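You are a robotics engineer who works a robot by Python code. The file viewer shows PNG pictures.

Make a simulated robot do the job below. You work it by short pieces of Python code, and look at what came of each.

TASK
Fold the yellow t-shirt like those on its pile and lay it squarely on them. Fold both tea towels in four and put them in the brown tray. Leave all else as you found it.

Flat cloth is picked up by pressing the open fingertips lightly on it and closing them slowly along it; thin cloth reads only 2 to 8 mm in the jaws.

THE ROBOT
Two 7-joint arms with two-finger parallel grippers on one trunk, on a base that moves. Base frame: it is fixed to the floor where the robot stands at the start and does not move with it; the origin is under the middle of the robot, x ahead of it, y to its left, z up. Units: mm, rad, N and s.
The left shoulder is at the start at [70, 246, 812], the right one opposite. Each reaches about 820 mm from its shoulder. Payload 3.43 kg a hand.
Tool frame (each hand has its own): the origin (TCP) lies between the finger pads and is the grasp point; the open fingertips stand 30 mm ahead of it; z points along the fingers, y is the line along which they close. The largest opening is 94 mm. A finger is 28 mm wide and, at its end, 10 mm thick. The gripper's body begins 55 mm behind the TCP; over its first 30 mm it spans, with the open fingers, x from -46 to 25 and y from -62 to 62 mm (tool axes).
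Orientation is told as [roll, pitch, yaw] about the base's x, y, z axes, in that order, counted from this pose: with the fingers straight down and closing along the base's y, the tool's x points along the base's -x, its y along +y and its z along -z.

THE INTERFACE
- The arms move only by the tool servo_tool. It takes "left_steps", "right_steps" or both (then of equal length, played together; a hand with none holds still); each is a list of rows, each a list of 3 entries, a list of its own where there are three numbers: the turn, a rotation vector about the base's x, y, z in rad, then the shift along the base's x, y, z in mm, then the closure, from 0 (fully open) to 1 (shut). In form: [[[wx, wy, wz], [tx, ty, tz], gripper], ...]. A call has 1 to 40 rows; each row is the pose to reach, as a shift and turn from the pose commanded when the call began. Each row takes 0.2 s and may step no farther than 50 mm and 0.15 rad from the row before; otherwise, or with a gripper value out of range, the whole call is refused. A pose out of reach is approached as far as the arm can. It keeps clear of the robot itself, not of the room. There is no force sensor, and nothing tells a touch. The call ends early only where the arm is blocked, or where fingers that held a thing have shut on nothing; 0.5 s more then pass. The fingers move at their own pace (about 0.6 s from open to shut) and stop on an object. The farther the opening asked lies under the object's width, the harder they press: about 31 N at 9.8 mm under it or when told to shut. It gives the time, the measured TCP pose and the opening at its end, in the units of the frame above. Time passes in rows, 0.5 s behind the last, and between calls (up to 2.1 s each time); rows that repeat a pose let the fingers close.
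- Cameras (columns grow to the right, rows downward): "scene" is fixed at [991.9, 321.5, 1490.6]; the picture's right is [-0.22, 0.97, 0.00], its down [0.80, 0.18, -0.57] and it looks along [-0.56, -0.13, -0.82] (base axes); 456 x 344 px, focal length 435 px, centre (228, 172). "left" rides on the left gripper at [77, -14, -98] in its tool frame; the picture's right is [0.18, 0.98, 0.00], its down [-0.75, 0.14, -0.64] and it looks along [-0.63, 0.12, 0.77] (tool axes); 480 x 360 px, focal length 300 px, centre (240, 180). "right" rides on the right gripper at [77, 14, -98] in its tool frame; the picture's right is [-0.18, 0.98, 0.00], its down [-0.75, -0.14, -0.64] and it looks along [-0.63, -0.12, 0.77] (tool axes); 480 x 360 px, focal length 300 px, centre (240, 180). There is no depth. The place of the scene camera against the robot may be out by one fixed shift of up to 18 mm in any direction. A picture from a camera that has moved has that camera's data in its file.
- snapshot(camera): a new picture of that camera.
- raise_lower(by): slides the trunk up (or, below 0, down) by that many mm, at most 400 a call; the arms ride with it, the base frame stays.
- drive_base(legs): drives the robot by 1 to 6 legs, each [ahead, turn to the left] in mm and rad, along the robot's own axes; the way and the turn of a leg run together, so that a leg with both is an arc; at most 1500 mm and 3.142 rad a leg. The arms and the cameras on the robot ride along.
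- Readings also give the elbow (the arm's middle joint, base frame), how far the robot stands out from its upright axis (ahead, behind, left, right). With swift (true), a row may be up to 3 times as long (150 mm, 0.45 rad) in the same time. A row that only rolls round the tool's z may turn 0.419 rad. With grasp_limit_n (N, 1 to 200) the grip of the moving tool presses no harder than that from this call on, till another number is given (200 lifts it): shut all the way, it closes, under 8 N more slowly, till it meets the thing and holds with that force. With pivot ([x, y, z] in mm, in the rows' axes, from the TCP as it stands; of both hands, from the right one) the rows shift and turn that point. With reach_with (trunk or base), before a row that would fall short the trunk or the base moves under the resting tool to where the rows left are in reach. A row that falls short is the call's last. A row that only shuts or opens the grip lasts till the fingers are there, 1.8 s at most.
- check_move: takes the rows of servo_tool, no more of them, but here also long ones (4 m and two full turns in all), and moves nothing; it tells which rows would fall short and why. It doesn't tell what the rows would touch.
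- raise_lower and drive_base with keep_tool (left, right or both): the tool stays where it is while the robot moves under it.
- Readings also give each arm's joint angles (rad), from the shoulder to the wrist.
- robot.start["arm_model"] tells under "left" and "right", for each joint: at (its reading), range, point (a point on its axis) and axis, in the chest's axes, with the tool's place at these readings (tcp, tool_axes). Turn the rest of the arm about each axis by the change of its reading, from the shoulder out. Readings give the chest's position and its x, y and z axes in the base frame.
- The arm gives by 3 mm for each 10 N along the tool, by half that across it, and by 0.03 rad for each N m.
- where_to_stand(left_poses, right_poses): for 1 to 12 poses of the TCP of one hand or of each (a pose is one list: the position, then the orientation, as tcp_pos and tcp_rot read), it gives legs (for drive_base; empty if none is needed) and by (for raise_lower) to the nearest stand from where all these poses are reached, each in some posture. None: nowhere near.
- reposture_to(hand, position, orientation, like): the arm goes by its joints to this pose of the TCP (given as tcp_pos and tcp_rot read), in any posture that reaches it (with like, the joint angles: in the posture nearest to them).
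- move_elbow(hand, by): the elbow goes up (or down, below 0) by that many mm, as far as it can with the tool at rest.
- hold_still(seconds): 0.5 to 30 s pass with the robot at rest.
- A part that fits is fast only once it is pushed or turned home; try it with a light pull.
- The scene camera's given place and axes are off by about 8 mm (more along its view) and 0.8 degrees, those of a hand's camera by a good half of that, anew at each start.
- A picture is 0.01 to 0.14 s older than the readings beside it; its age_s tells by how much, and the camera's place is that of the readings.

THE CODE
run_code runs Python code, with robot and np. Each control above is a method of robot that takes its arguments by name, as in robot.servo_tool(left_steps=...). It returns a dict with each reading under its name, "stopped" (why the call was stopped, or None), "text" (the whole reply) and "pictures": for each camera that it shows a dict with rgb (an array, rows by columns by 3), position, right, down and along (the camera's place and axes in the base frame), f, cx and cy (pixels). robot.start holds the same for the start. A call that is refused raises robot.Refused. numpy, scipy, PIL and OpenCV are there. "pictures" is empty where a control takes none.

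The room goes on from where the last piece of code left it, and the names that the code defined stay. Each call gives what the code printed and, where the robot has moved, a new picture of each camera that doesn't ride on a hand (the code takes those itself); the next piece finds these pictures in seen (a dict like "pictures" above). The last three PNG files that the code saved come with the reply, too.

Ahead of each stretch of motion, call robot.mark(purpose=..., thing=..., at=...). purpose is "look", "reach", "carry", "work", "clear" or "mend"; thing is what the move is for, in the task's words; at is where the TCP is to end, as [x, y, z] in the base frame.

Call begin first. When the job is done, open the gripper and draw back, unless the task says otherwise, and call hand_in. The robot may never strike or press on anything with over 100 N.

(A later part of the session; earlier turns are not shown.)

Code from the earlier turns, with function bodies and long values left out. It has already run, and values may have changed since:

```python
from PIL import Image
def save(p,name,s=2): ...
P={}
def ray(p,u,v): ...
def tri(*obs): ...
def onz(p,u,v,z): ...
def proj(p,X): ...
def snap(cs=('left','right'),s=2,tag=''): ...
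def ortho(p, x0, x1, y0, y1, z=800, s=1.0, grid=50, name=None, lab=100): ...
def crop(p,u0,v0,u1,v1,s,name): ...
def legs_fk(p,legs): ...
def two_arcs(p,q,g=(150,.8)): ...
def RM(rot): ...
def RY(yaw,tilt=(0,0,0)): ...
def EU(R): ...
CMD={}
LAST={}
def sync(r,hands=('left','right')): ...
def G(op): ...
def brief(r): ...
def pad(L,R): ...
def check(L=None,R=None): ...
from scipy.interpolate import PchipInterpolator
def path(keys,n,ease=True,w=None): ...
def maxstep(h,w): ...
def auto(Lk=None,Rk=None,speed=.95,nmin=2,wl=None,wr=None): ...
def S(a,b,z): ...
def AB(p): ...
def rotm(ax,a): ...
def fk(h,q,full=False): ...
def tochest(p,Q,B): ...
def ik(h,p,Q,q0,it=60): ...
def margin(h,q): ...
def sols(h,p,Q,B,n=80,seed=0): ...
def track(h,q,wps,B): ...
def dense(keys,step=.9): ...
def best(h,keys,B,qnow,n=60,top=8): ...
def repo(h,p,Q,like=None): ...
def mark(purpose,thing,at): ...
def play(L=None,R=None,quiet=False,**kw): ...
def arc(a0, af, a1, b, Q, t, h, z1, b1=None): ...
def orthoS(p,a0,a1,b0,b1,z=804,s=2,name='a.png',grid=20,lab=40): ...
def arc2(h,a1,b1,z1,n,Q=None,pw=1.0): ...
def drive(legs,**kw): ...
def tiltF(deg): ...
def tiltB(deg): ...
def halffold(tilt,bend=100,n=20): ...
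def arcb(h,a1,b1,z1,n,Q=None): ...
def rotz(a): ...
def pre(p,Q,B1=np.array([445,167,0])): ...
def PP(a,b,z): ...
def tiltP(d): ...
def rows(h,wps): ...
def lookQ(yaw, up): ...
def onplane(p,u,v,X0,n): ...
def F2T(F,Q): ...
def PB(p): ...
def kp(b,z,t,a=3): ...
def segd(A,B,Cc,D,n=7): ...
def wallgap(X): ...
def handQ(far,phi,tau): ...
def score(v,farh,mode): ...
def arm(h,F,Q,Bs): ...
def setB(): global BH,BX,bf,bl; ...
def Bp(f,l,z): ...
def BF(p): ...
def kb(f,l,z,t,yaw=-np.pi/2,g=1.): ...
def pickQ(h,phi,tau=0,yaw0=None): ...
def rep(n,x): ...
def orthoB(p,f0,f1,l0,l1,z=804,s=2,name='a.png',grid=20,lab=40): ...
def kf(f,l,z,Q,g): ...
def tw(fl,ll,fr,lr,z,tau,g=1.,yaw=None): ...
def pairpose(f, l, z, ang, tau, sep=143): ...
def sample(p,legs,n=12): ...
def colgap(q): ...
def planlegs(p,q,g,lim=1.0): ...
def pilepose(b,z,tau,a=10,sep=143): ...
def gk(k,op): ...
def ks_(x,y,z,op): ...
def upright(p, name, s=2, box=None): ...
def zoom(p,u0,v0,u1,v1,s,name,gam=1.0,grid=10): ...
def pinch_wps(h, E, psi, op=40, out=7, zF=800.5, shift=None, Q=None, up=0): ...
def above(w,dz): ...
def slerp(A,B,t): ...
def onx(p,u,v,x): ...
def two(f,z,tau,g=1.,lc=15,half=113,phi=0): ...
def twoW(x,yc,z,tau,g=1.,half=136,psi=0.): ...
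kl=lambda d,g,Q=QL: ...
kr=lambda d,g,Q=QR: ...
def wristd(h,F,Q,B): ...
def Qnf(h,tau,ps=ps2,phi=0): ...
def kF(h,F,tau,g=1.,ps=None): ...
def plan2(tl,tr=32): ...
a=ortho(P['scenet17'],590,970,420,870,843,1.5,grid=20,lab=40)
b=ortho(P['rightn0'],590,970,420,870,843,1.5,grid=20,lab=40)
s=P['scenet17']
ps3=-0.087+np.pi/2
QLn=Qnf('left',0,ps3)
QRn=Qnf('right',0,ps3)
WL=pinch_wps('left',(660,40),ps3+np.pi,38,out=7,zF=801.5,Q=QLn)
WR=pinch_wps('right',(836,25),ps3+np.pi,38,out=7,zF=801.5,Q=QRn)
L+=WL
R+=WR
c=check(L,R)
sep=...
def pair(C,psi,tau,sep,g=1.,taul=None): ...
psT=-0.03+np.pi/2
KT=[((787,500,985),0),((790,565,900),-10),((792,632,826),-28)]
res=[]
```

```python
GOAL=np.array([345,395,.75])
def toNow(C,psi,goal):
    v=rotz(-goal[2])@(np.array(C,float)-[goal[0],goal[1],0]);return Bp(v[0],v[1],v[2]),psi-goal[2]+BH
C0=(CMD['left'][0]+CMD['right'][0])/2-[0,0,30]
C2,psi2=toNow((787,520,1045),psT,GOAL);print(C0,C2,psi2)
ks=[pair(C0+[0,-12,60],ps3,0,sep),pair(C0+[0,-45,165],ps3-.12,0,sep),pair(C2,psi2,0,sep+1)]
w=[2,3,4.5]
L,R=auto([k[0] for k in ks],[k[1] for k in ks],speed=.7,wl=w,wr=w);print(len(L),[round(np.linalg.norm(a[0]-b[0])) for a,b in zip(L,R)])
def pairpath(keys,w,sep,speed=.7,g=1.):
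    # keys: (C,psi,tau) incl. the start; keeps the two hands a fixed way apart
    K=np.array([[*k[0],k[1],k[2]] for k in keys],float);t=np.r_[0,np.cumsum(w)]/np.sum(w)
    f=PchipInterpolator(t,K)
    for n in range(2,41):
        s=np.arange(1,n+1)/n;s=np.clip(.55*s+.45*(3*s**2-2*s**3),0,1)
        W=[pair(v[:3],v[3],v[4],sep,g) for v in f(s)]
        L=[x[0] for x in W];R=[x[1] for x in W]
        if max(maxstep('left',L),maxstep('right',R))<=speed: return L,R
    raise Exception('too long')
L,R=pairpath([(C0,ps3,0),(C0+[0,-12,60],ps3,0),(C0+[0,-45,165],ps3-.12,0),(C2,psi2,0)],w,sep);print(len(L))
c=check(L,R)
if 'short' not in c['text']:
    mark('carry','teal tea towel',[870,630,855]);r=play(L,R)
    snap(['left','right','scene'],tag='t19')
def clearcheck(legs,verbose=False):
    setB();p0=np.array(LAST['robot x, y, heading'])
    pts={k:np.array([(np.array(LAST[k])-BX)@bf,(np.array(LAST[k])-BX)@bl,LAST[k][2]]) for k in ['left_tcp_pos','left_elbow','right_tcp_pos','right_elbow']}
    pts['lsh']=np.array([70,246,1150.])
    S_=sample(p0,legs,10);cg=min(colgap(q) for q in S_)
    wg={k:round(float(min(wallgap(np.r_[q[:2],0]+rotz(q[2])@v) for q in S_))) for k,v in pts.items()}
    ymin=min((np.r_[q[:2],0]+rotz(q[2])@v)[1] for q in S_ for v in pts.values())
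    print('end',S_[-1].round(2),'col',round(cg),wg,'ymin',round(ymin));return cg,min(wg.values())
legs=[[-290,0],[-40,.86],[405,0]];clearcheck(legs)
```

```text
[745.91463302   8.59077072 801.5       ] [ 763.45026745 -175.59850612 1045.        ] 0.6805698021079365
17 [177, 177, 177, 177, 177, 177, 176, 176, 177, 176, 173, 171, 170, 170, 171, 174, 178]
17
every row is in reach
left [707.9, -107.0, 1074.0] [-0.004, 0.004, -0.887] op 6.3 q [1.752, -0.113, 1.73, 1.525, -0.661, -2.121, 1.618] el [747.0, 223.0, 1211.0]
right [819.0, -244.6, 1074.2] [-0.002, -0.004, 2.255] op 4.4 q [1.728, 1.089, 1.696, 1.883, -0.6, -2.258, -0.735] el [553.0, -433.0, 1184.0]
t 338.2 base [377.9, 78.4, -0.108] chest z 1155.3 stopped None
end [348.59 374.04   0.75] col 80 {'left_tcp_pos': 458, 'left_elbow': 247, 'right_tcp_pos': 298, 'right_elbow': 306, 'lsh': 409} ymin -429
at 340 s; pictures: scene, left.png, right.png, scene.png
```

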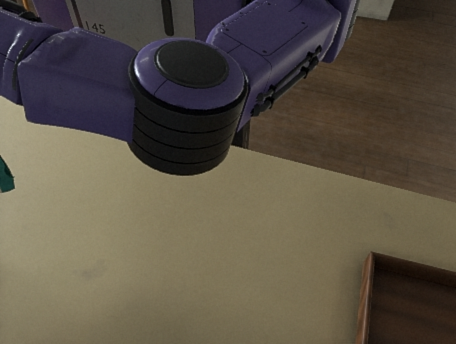

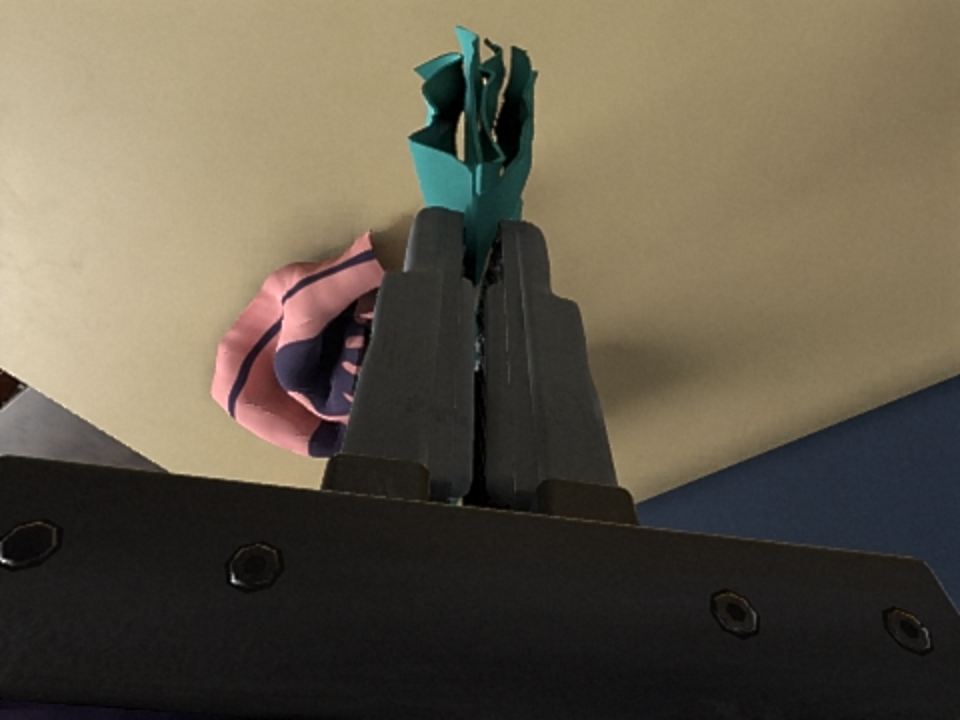

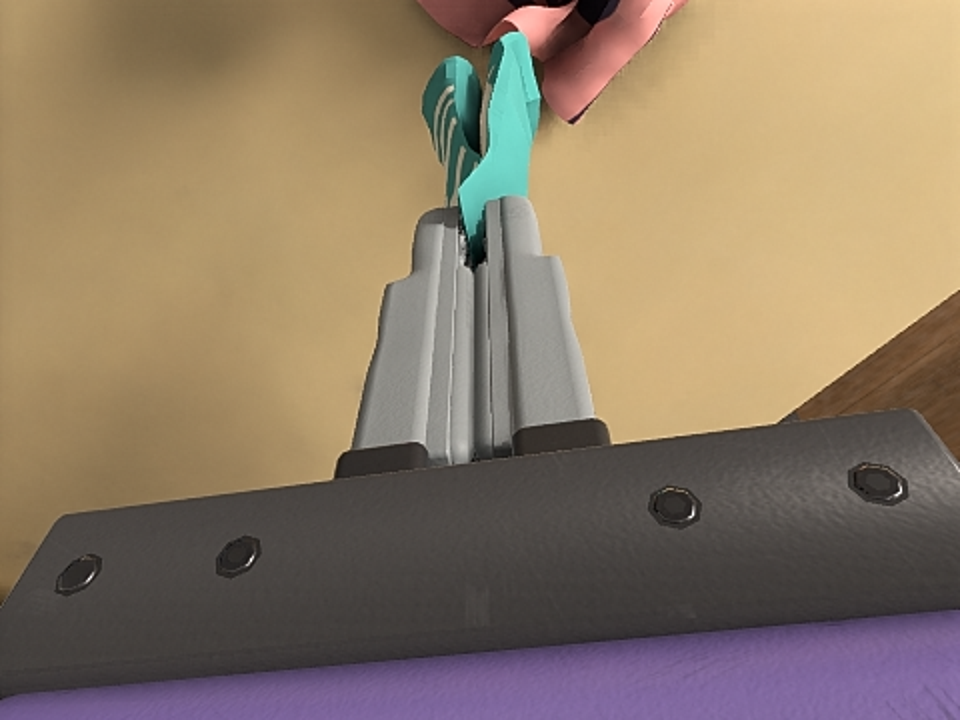

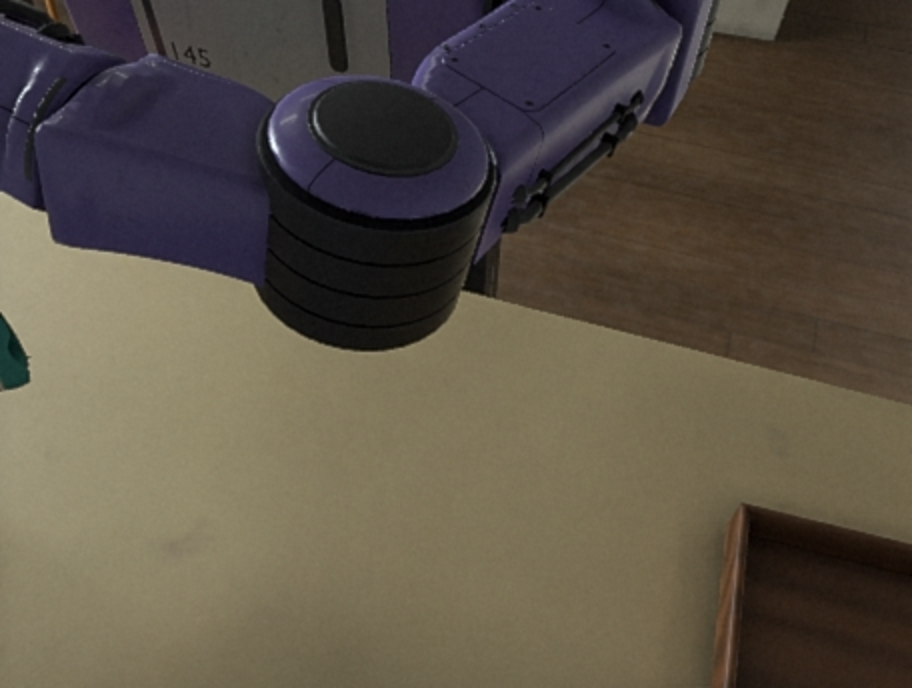

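```python
legs=[[-312,0],[-40,.86],[430,0]];cg,wg=clearcheck(legs)
if cg>50 and wg>120:
    mark('carry','teal tea towel',[870,520,1075]);r=drive(legs);setB()
    snap(['left','right','scene'],tag='t20')
    a=ortho(P['leftt20'],600,960,420,870,843,1.5,grid=20,lab=40);b=ortho(P['rightt20'],600,960,420,870,843,1.5,grid=20,lab=40)
    Image.fromarray(np.hstack([a,b])).save('scene.png')
```

```text
end [344.97 393.49   0.75] col 85 {'left_tcp_pos': 457, 'left_elbow': 228, 'right_tcp_pos': 303, 'right_elbow': 311, 'lsh': 390} ymin -428
left [695.6, 528.7, 1074.7] [0.003, 0.0, -0.01] op 6.3 q [1.759, -0.113, 1.724, 1.527, -0.661, -2.117, 1.618] el [469.0, 771.0, 1213.0]
right [872.1, 525.8, 1074.8] [-0.004, 0.0, 3.128] op 4.4 q [1.73, 1.089, 1.695, 1.887, -0.604, -2.253, -0.731] el [848.0, 202.0, 1184.0]
t 347.0 base [343.7, 400.1, 0.758] chest z 1155.3 stopped None
at 349 s; pictures: scene, left.png, right.png, scene.png
```

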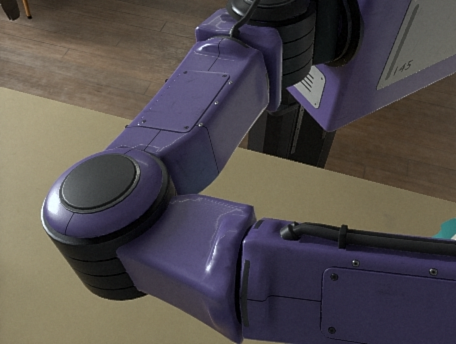

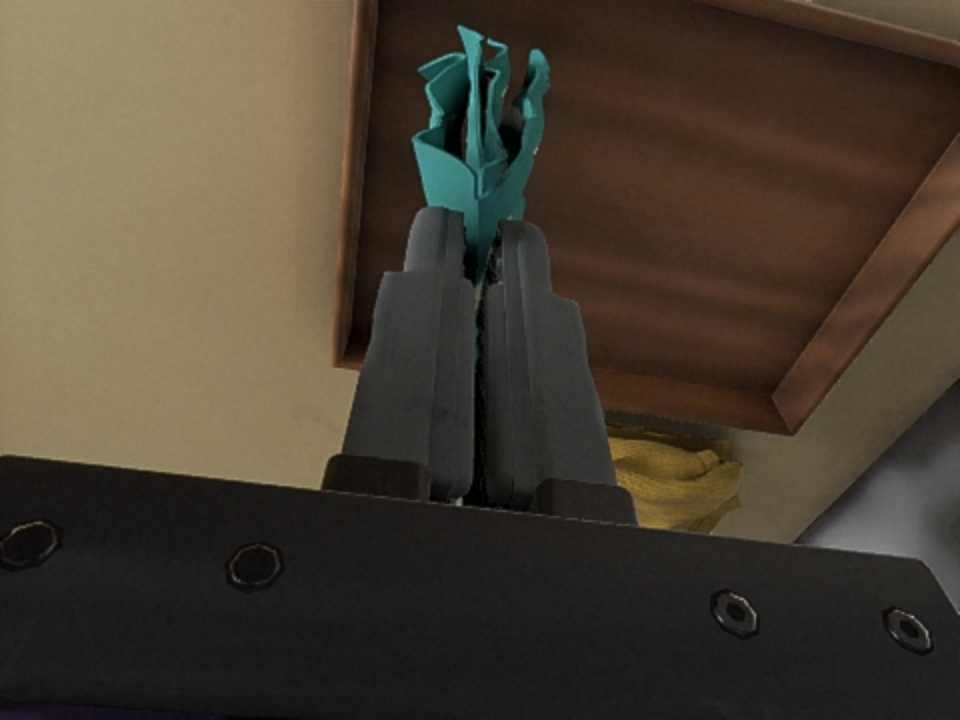

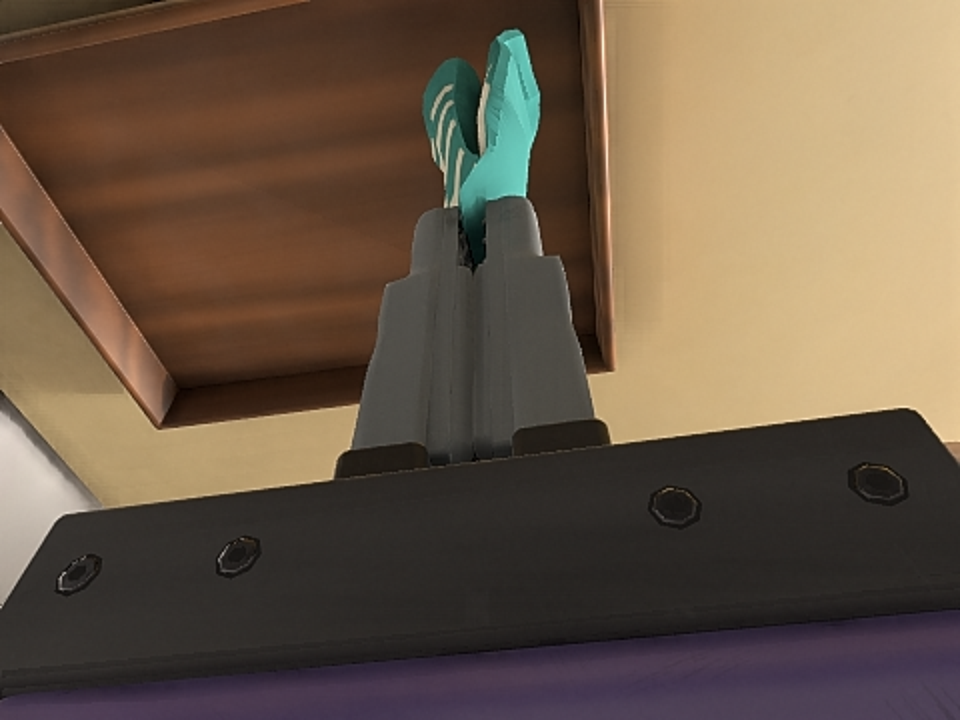

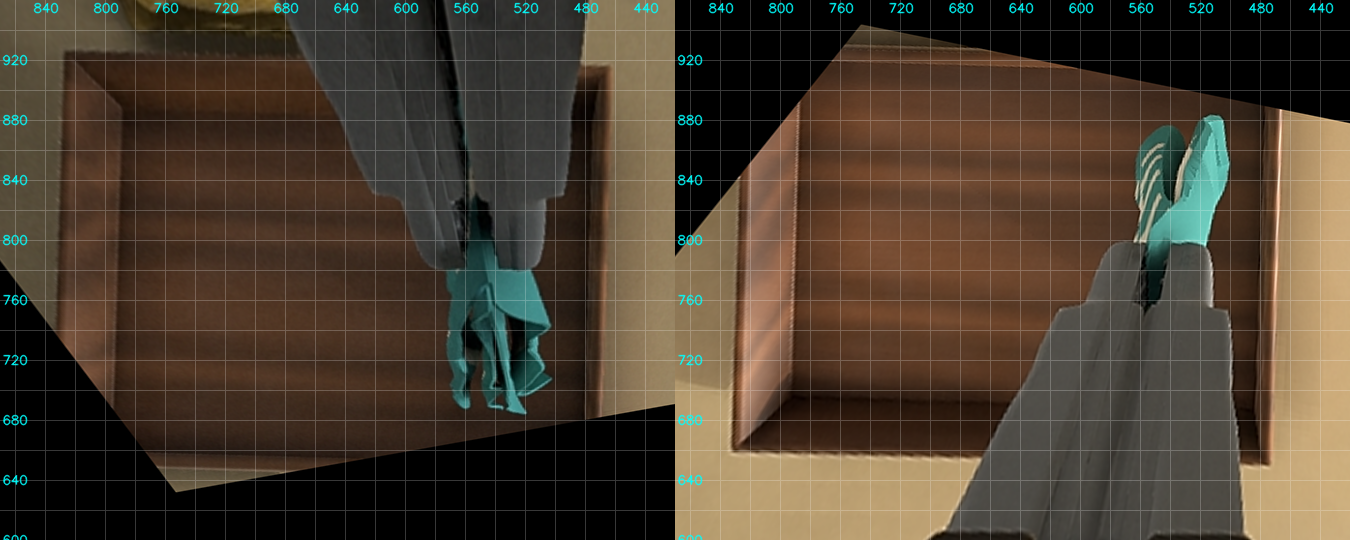

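```python
psT=-0.025+np.pi/2
C0=(CMD['left'][0]+CMD['right'][0])/2-[0,0,30];d=CMD['left'][0]-CMD['right'][0];ps0=np.arctan2(-d[0],d[1]);print(C0,ps0,np.linalg.norm(d))
keys=[(C0,ps0,0),((788,520,992),psT,-3),((788,510,958),psT,-8),((789,545,915),psT,-15),((790,597,865),psT,-21),((791,636,832),psT,-24)]
L,R=pairpath(keys,[2.5,1.7,2.5,3,2.5],sep,speed=.5);print(len(L));c=check(L,R)
if 'short' not in c['text']:
    mark('carry','teal tea towel',R[-1][0]);r=play(L,R)
    snap(['left','right','scene'],tag='t21')
    print(wallgap(np.array(r['left_elbow'])))
```

```text
[ 783.85  527.25 1044.75] 1.5543672102134294 176.52385107967703
16
every row is in reach
left [704.2, 651.8, 858.7] [-0.421, 0.0, -0.025] op 6.3 q [1.091, 0.23, 1.808, 1.449, -1.103, -1.775, 0.902] el [386.0, 830.0, 1029.0]
right [880.6, 647.9, 859.0] [0.414, -0.003, 3.112] op 4.2 q [1.395, 0.375, 1.489, 1.061, -0.883, -2.222, -0.857] el [820.0, 402.0, 1104.0]
t 353.9 base [343.7, 400.0, 0.758] chest z 1156.0 stopped None
170.5528407628279
at 354 s; pictures: scene, left.png, right.png, scene.png
```

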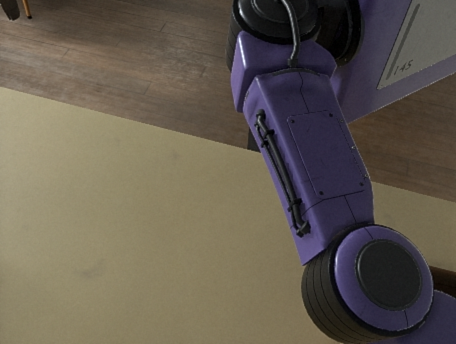

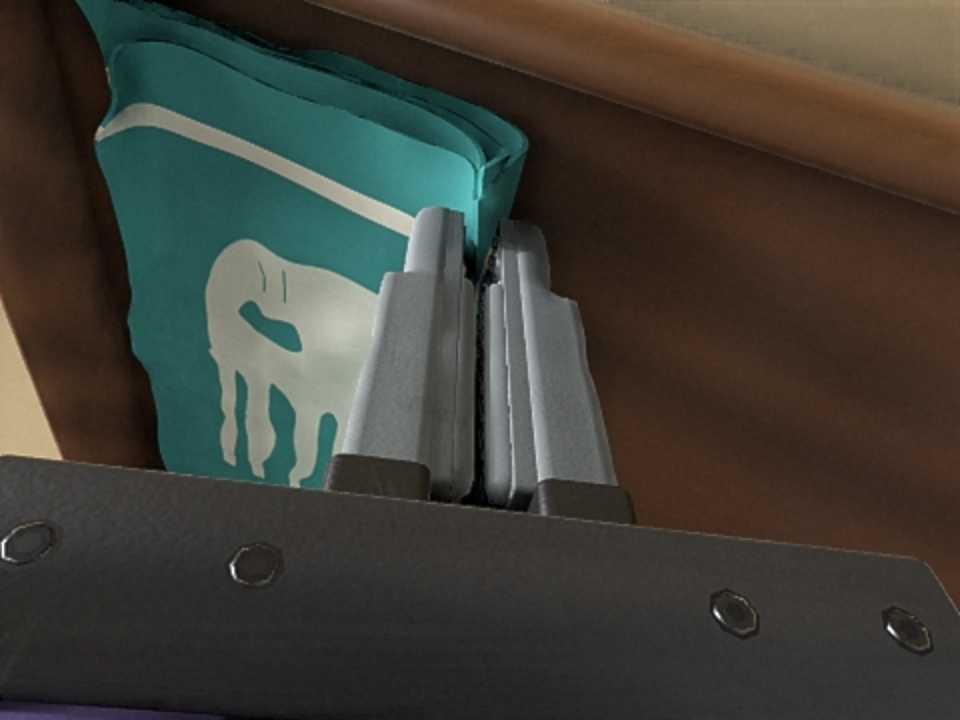

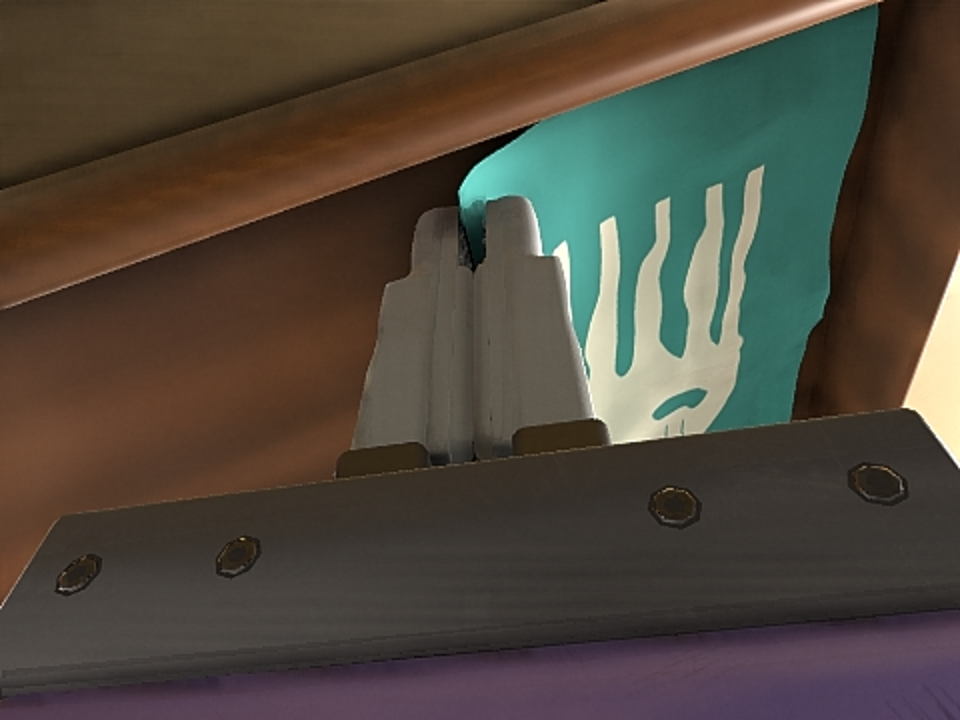

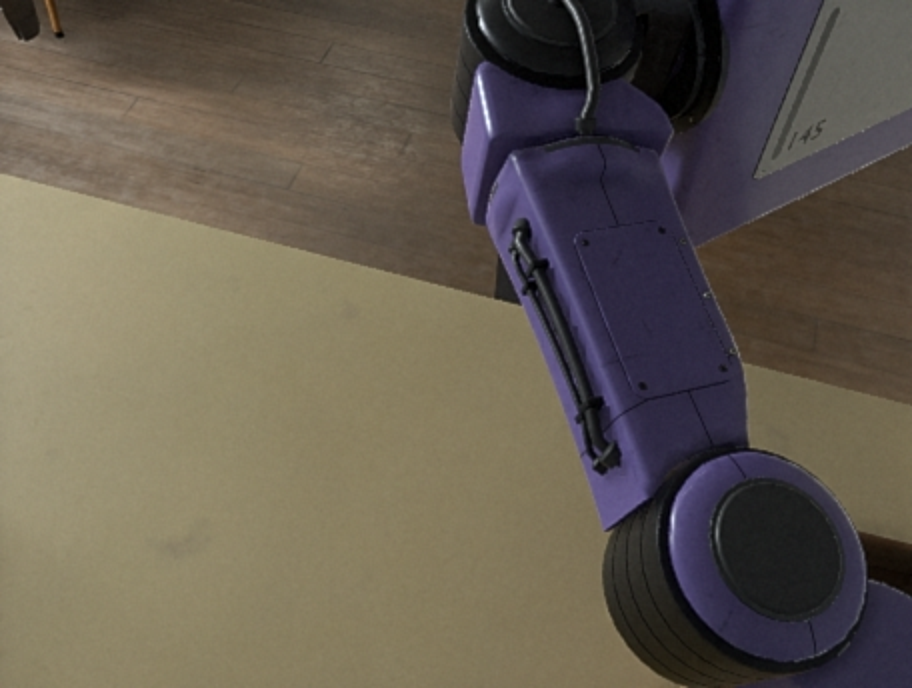

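```python
k0=pair((791,639,828),psT,-25,sep,1.)
k1=pair((791,639,828),psT,-25,sep,G(22));k2=pair((791,640,829),psT,-25,sep,G(26))
L=[k0[0],k1[0],k2[0]];R=[k0[1],k1[1],k2[1]]
sv=dict(CMD);CMD['left']=L[-1];CMD['right']=R[-1]
ks=[pair((791,654,866),psT,-20,sep,G(30)),pair((780,630,950),psT-.1,-8,sep+15,G(50)),pair((745,570,1040),psT-.45,0,sep+70,G(60))]
L2,R2=auto([k[0] for k in ks],[k[1] for k in ks],speed=.9,wl=[1.5,2.5,3.5],wr=[1.5,2.5,3.5]);CMD.update(sv)
c=check(L+L2,R+R2)
if 'short' not in c['text']:
    r=play(L,R,quiet=True)
    mark('clear','teal tea towel',R2[-1][0]);r=play(L2,R2)
    snap(['left','right','scene'],tag='t22')
    a=ortho(P['leftt22'],620,940,440,760,818,2,grid=20,lab=40);b=ortho(P['rightt22'],620,940,440,760,818,2,grid=20,lab=40)
    Image.fromarray(np.hstack([a,b])).save('scene.png')
    print(wallgap(np.array(r['left_elbow'])))
```

```text
every row is in reach
left [635.8, 627.5, 1069.6] [0.002, -0.002, -0.473] op 60.5 q [1.667, 0.262, 1.784, 1.855, -0.63, -2.213, 1.164] el [398.0, 855.0, 1188.0]
right [855.6, 514.9, 1069.4] [-0.002, -0.004, 2.662] op 58.6 q [1.813, 1.14, 1.602, 1.976, -0.602, -2.19, -0.271] el [843.0, 186.0, 1191.0]
t 357.3 base [343.7, 400.0, 0.758] chest z 1154.4 stopped None
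144.79455030395482
at 357 s; pictures: scene, left.png, right.png, scene.png
```

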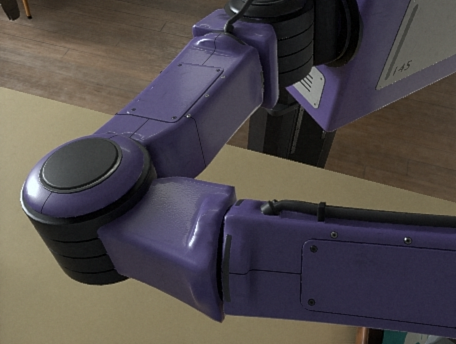

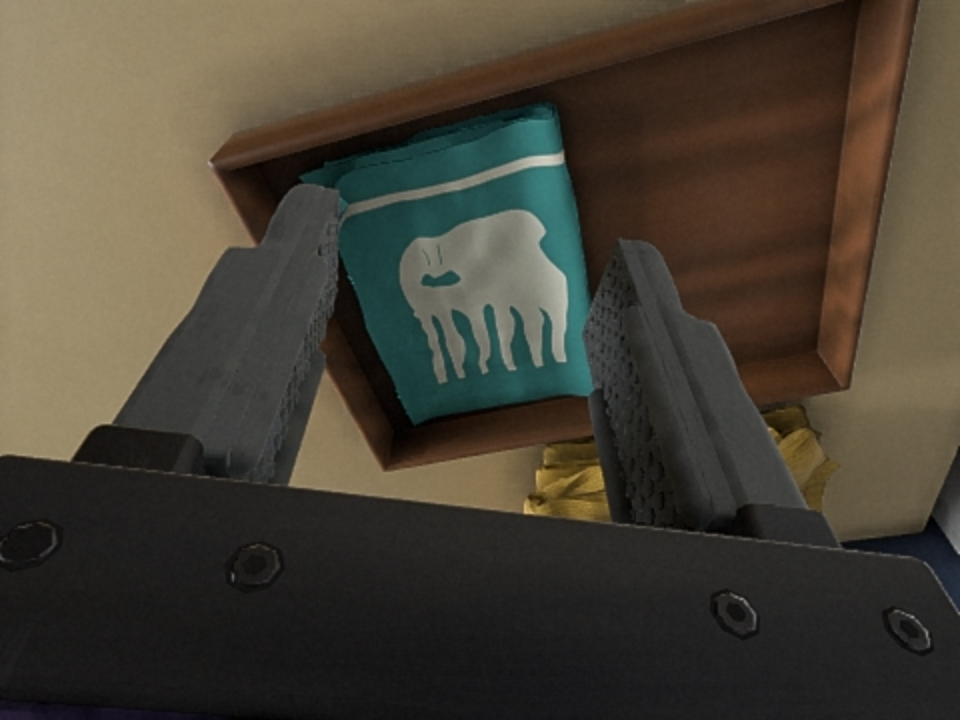

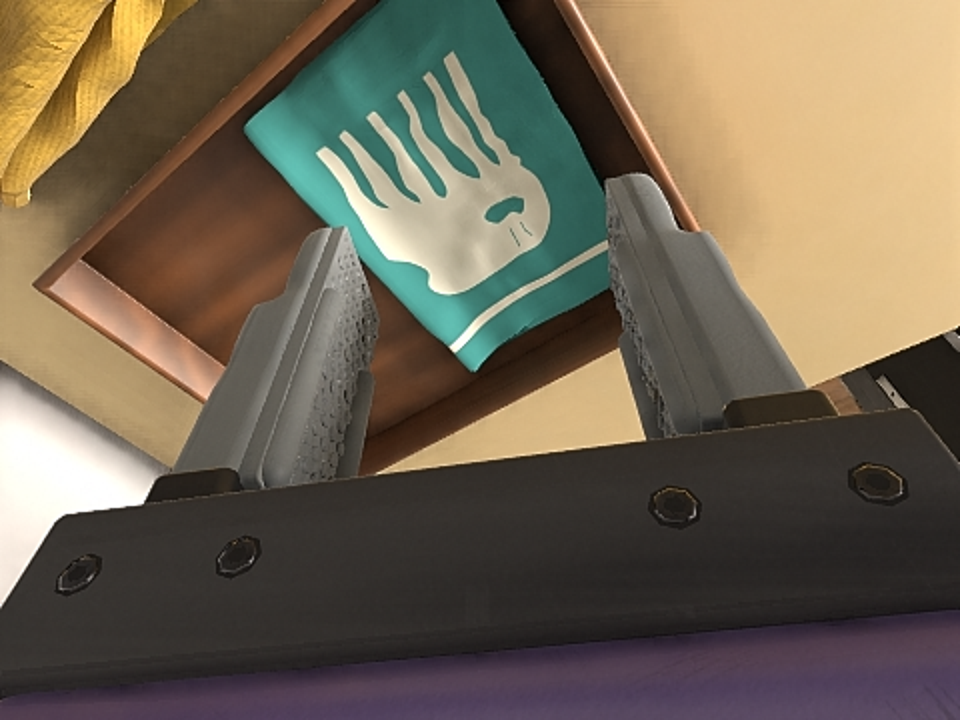

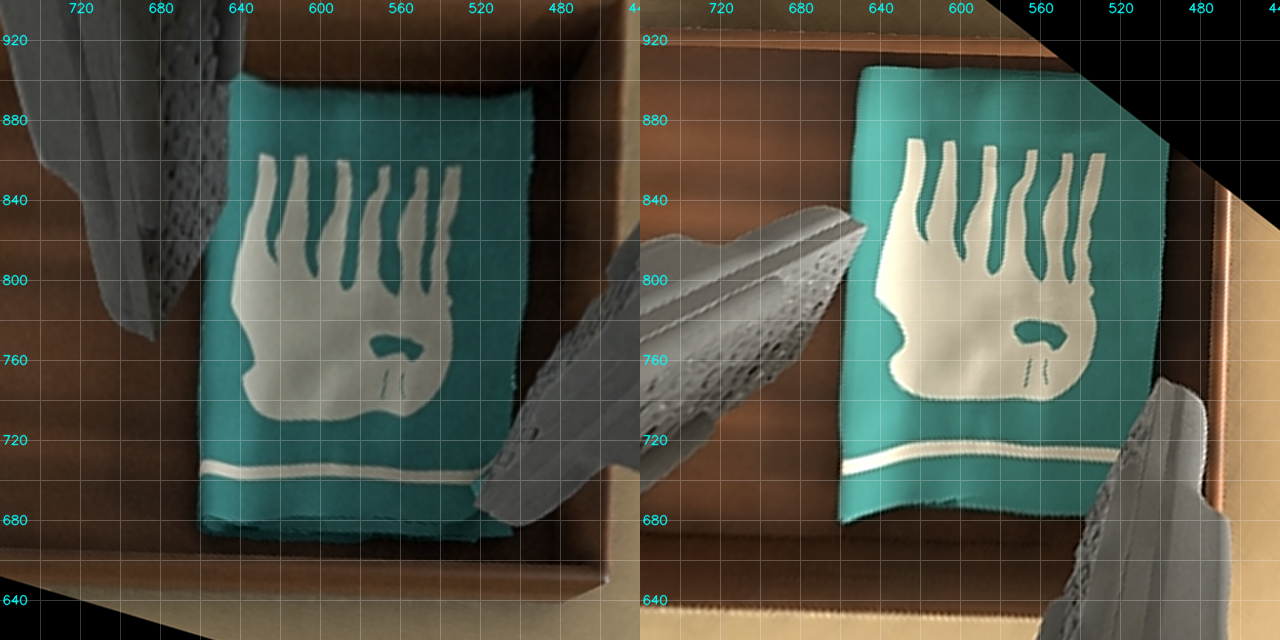

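```python
zoom(P['leftt5'],250,0,480,290,4,'a.png',.7)
zoom(P['leftt1'],310,0,480,140,6,'b.png',.7)
zoom(P['rightt4'],10,110,180,260,6,'c.png',1)
print(tri((P['leftt5'],403,186),(P['leftt1'],478,249)))
print(tri((P['leftt5'],403,186),(P['left33'],130+793/4,50+551/4)))
```

```text
(array([  979.6, -1290.9,   694.6]), [2.1, 2.1])
(array([  999.7, -1352.1,   660.2]), [1.7, 1.7])
at 357 s; pictures: a.png, b.png, c.png
```

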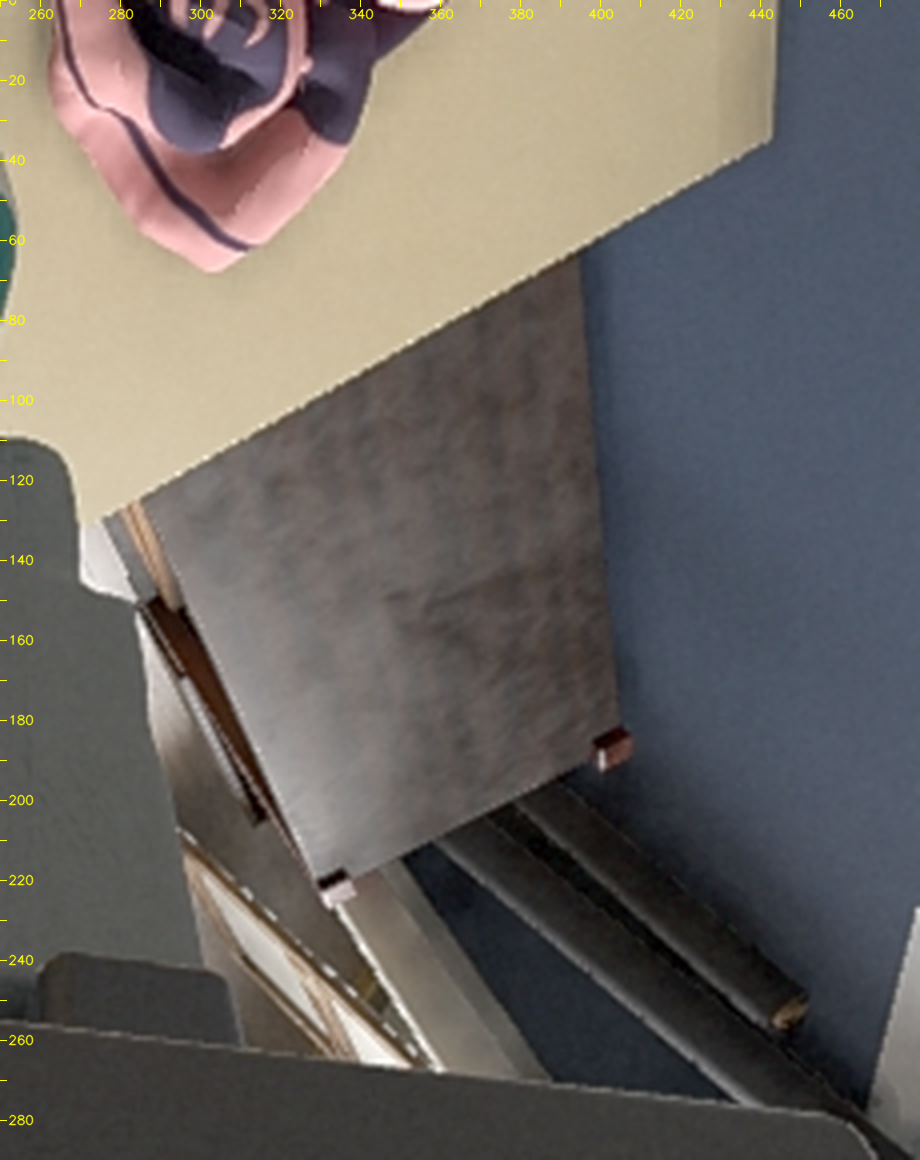

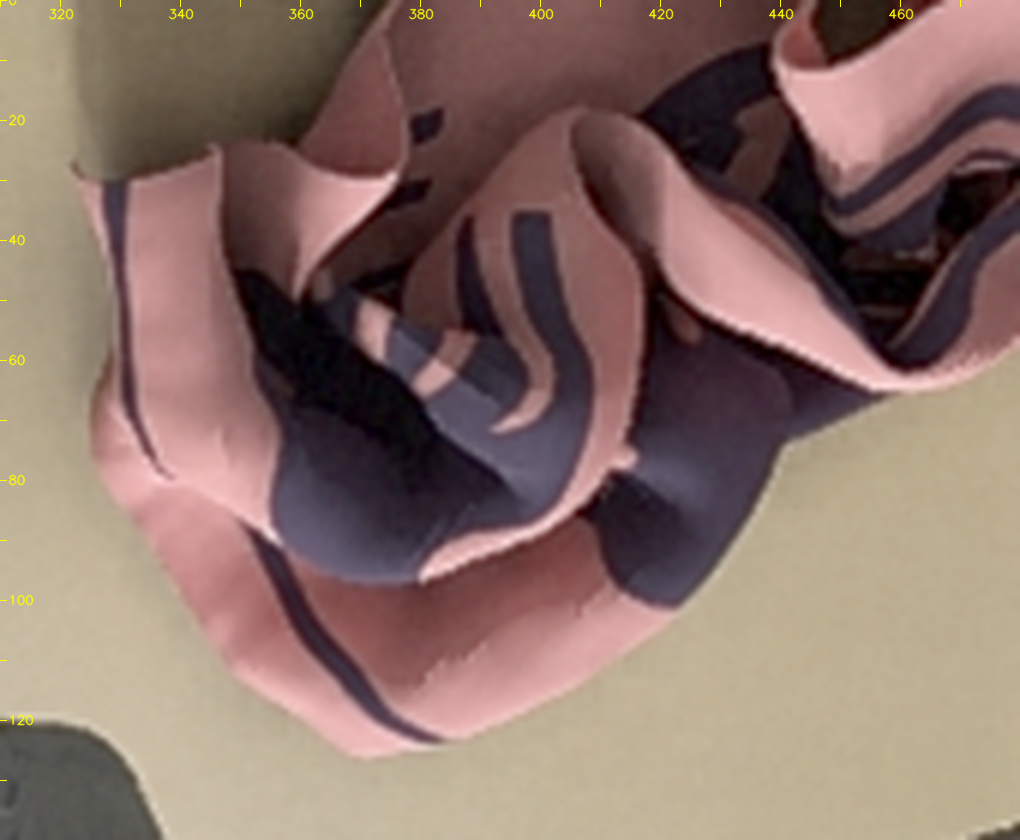

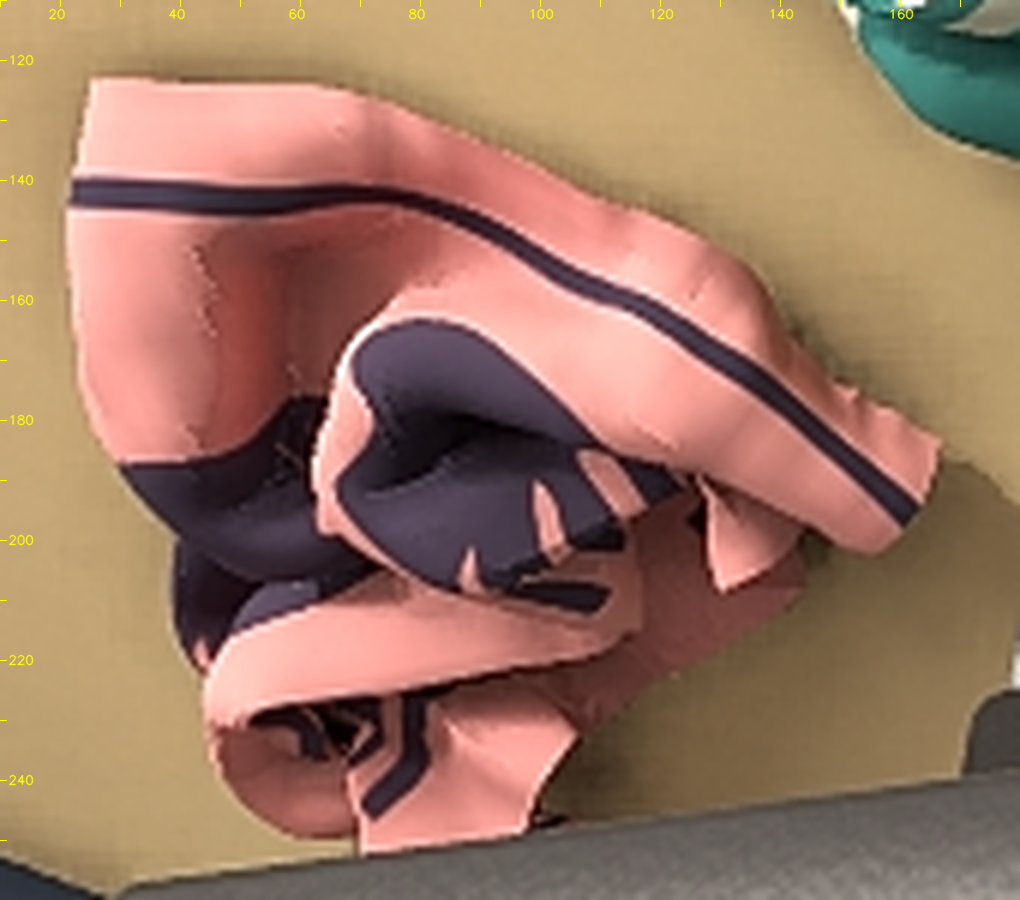

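```python
legs=[[-470,0],[-30,-1.16],[300,-.1]];cg,wg=clearcheck(legs)
if cg>50 and wg>120:
    mark('reach','pink tea towel',[765,-445,1040]);r=drive(legs[:1]);setB()
    GOAL=legs_fk(np.array(LAST['robot x, y, heading']),legs[1:]);print(GOAL)
    Cl,pl_=toNow((735,-215,1040),-.1,GOAL);Cr,pr_=toNow((750,-460,1040),.1,GOAL)
    L,R=auto([(Cl,pickQ('left',0,0,pl_),G(60))],[(Cr,pickQ('right',0,0,pr_),G(60))],speed=.9);print(len(L),min(np.linalg.norm(a[0]-b[0]) for a,b in zip(L,R)));c=check(L,R)
    if 'short' not in c['text']:
        r=play(L,R);cg,wg=clearcheck(legs[1:])
        if cg>50 and wg>120:
            r=drive(legs[1:]);setB();snap(['left','right'],tag='p1')
```

```text
end [244.24 -59.11  -0.5 ] col 117 {'left_tcp_pos': 389, 'left_elbow': 176, 'right_tcp_pos': 354, 'right_elbow': 347, 'lsh': 419} ymin -597
left [296.2, 300.6, 1069.8] [-0.002, 0.003, -0.482] op 60.5 q [1.669, 0.26, 1.782, 1.848, -0.623, -2.215, 1.161] el [61.0, 529.0, 1189.0]
right [515.2, 186.7, 1069.7] [0.002, -0.003, 2.658] op 58.6 q [1.813, 1.138, 1.6, 1.972, -0.599, -2.194, -0.271] el [502.0, -141.0, 1191.0]
t 360.5 base [4.2, 73.7, 0.76] chest z 1154.4 stopped None
[246.33349094 -61.81008039  -0.5       ]
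7 244.4628180957694
every row is in reach
left [300.4, 490.2, 1039.9] [0.002, -0.002, -0.414] op 60.5 q [1.487, 0.557, 1.881, 1.679, -0.756, -2.33, 0.792] el [-14.0, 572.0, 1142.0]
right [538.1, 429.3, 1039.4] [0.002, 0.0, 2.925] op 58.6 q [1.653, 0.257, 1.674, 0.93, -0.846, -2.131, -0.756] el [464.0, 106.0, 1181.0]
t 362.6 base [4.1, 73.7, 0.76] chest z 1154.3 stopped None
end [246.23 -61.81  -0.5 ] col 213 {'left_tcp_pos': 392, 'left_elbow': 433, 'right_tcp_pos': 361, 'right_elbow': 683, 'lsh': 703} ymin -488
left [733.3, -222.0, 1038.6] [0.0, -0.002, -1.681] op 60.5 q [1.489, 0.557, 1.878, 1.679, -0.756, -2.327, 0.791] el [716.0, 103.0, 1142.0]
right [745.8, -467.0, 1038.5] [0.002, -0.002, 1.658] op 58.6 q [1.655, 0.262, 1.67, 0.935, -0.845, -2.126, -0.756] el [414.0, -493.0, 1181.0]
t 368.0 base [246.1, -67.4, -0.507] chest z 1154.3 stopped None
at 368 s; pictures: scene, left.png, right.png
```

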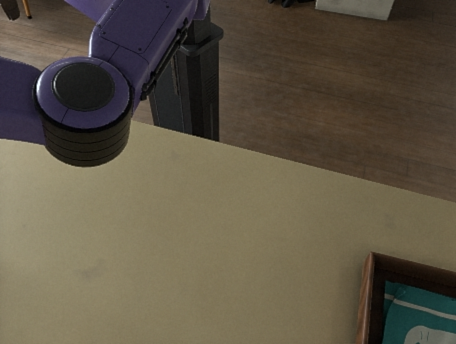

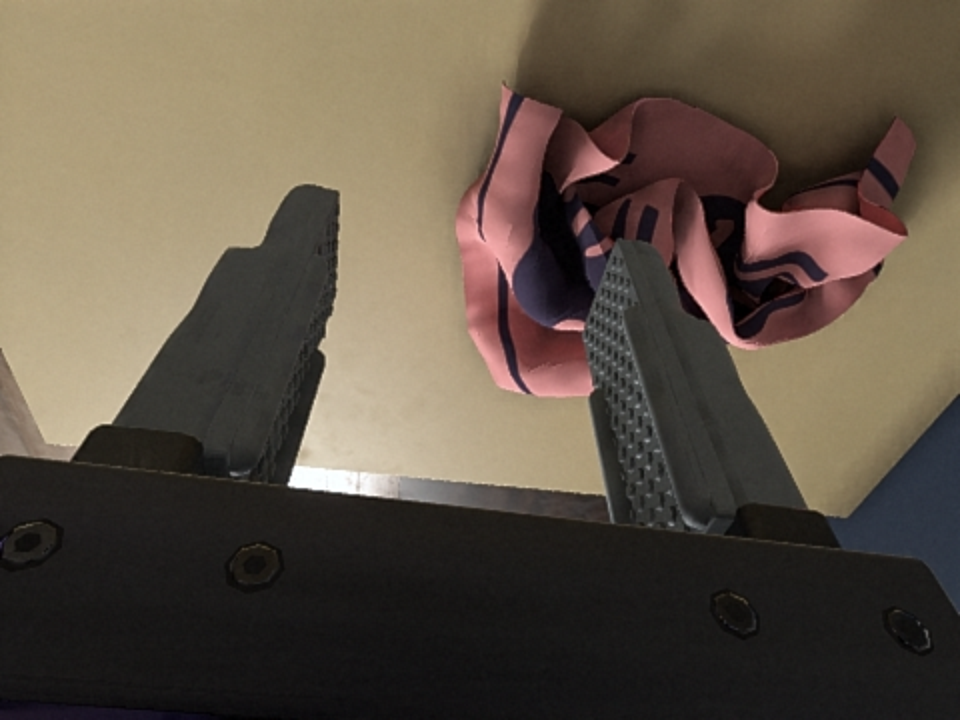

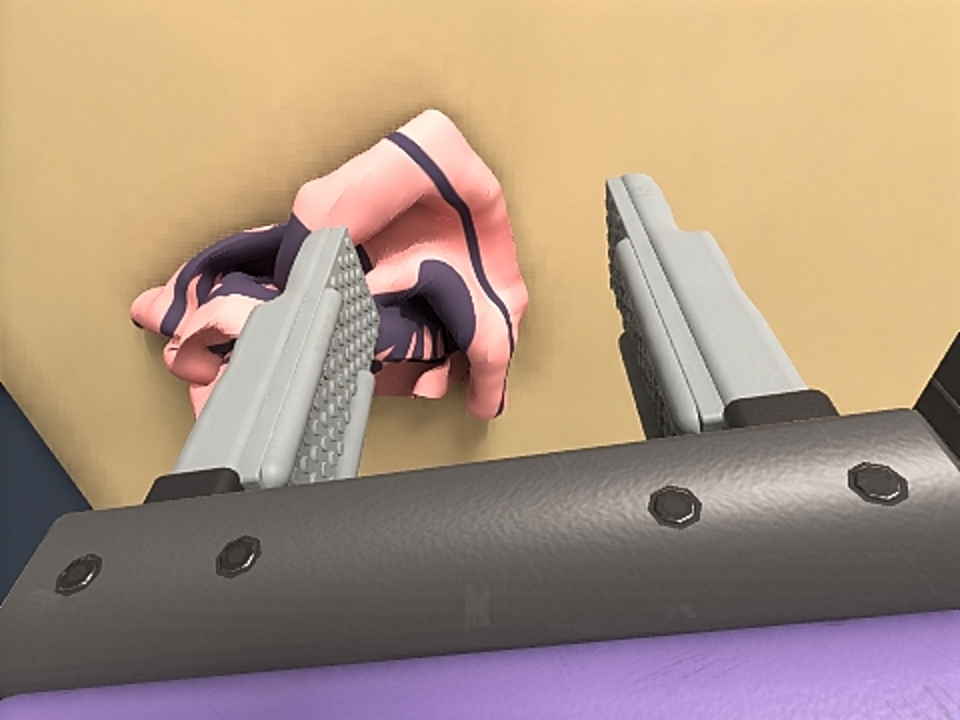

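```python
l=P['leftp1'];r_=P['rightp1']
zoom(l,220,30,470,210,5,'a.png',.7)
zoom(r_,55,45,275,220,5,'b.png',1.3)
l1=P['leftt1'];r4=P['rightt4'];l19=P['leftt19']
print('P1',tri((l,251.5,41),(l1,322,27),(r4,166.5,184)))
print('P1 stripe',tri((l,259,47),(l1,329,30),(r4,162,196)))
print('P2',tri((r_,216,55),(r4,25.5,123),(l,249,194)))
print('P2 stripe',tri((r_,196,68),(r4,22,142),(l,264,197)))
print('P3',tri((l,448,58),(P['left33'],130+1118/4,50+228/4)),tri((l,458,71),(P['left33'],130+1147/4,50+241/4)))
print('far peak',tri((l,454,117),(P['left33'],130+1087/4,50+365/4)))
```

```text
P1 (array([ 748.7, -233.4,  803.2]), [2.4, 1.1, 2.0])
P1 stripe (array([ 755.5, -232.4,  825.5]), [2.5, 1.2, 2.4])
P2 (array([ 768.5, -445. ,  808. ]), [4.3, 0.5, 4.7])
P2 stripe (array([ 789.8, -437.6,  821.5]), [4.3, 1.4, 5.3])
P3 (array([ 953.1, -230.8,  813. ]), [0.2, 0.2]) (array([ 971.6, -243.5,  811.9]), [0.3, 0.3])
far peak (array([ 953. , -271.9,  864.8]), [0.2, 0.2])
at 368 s; pictures: a.png, b.png
```

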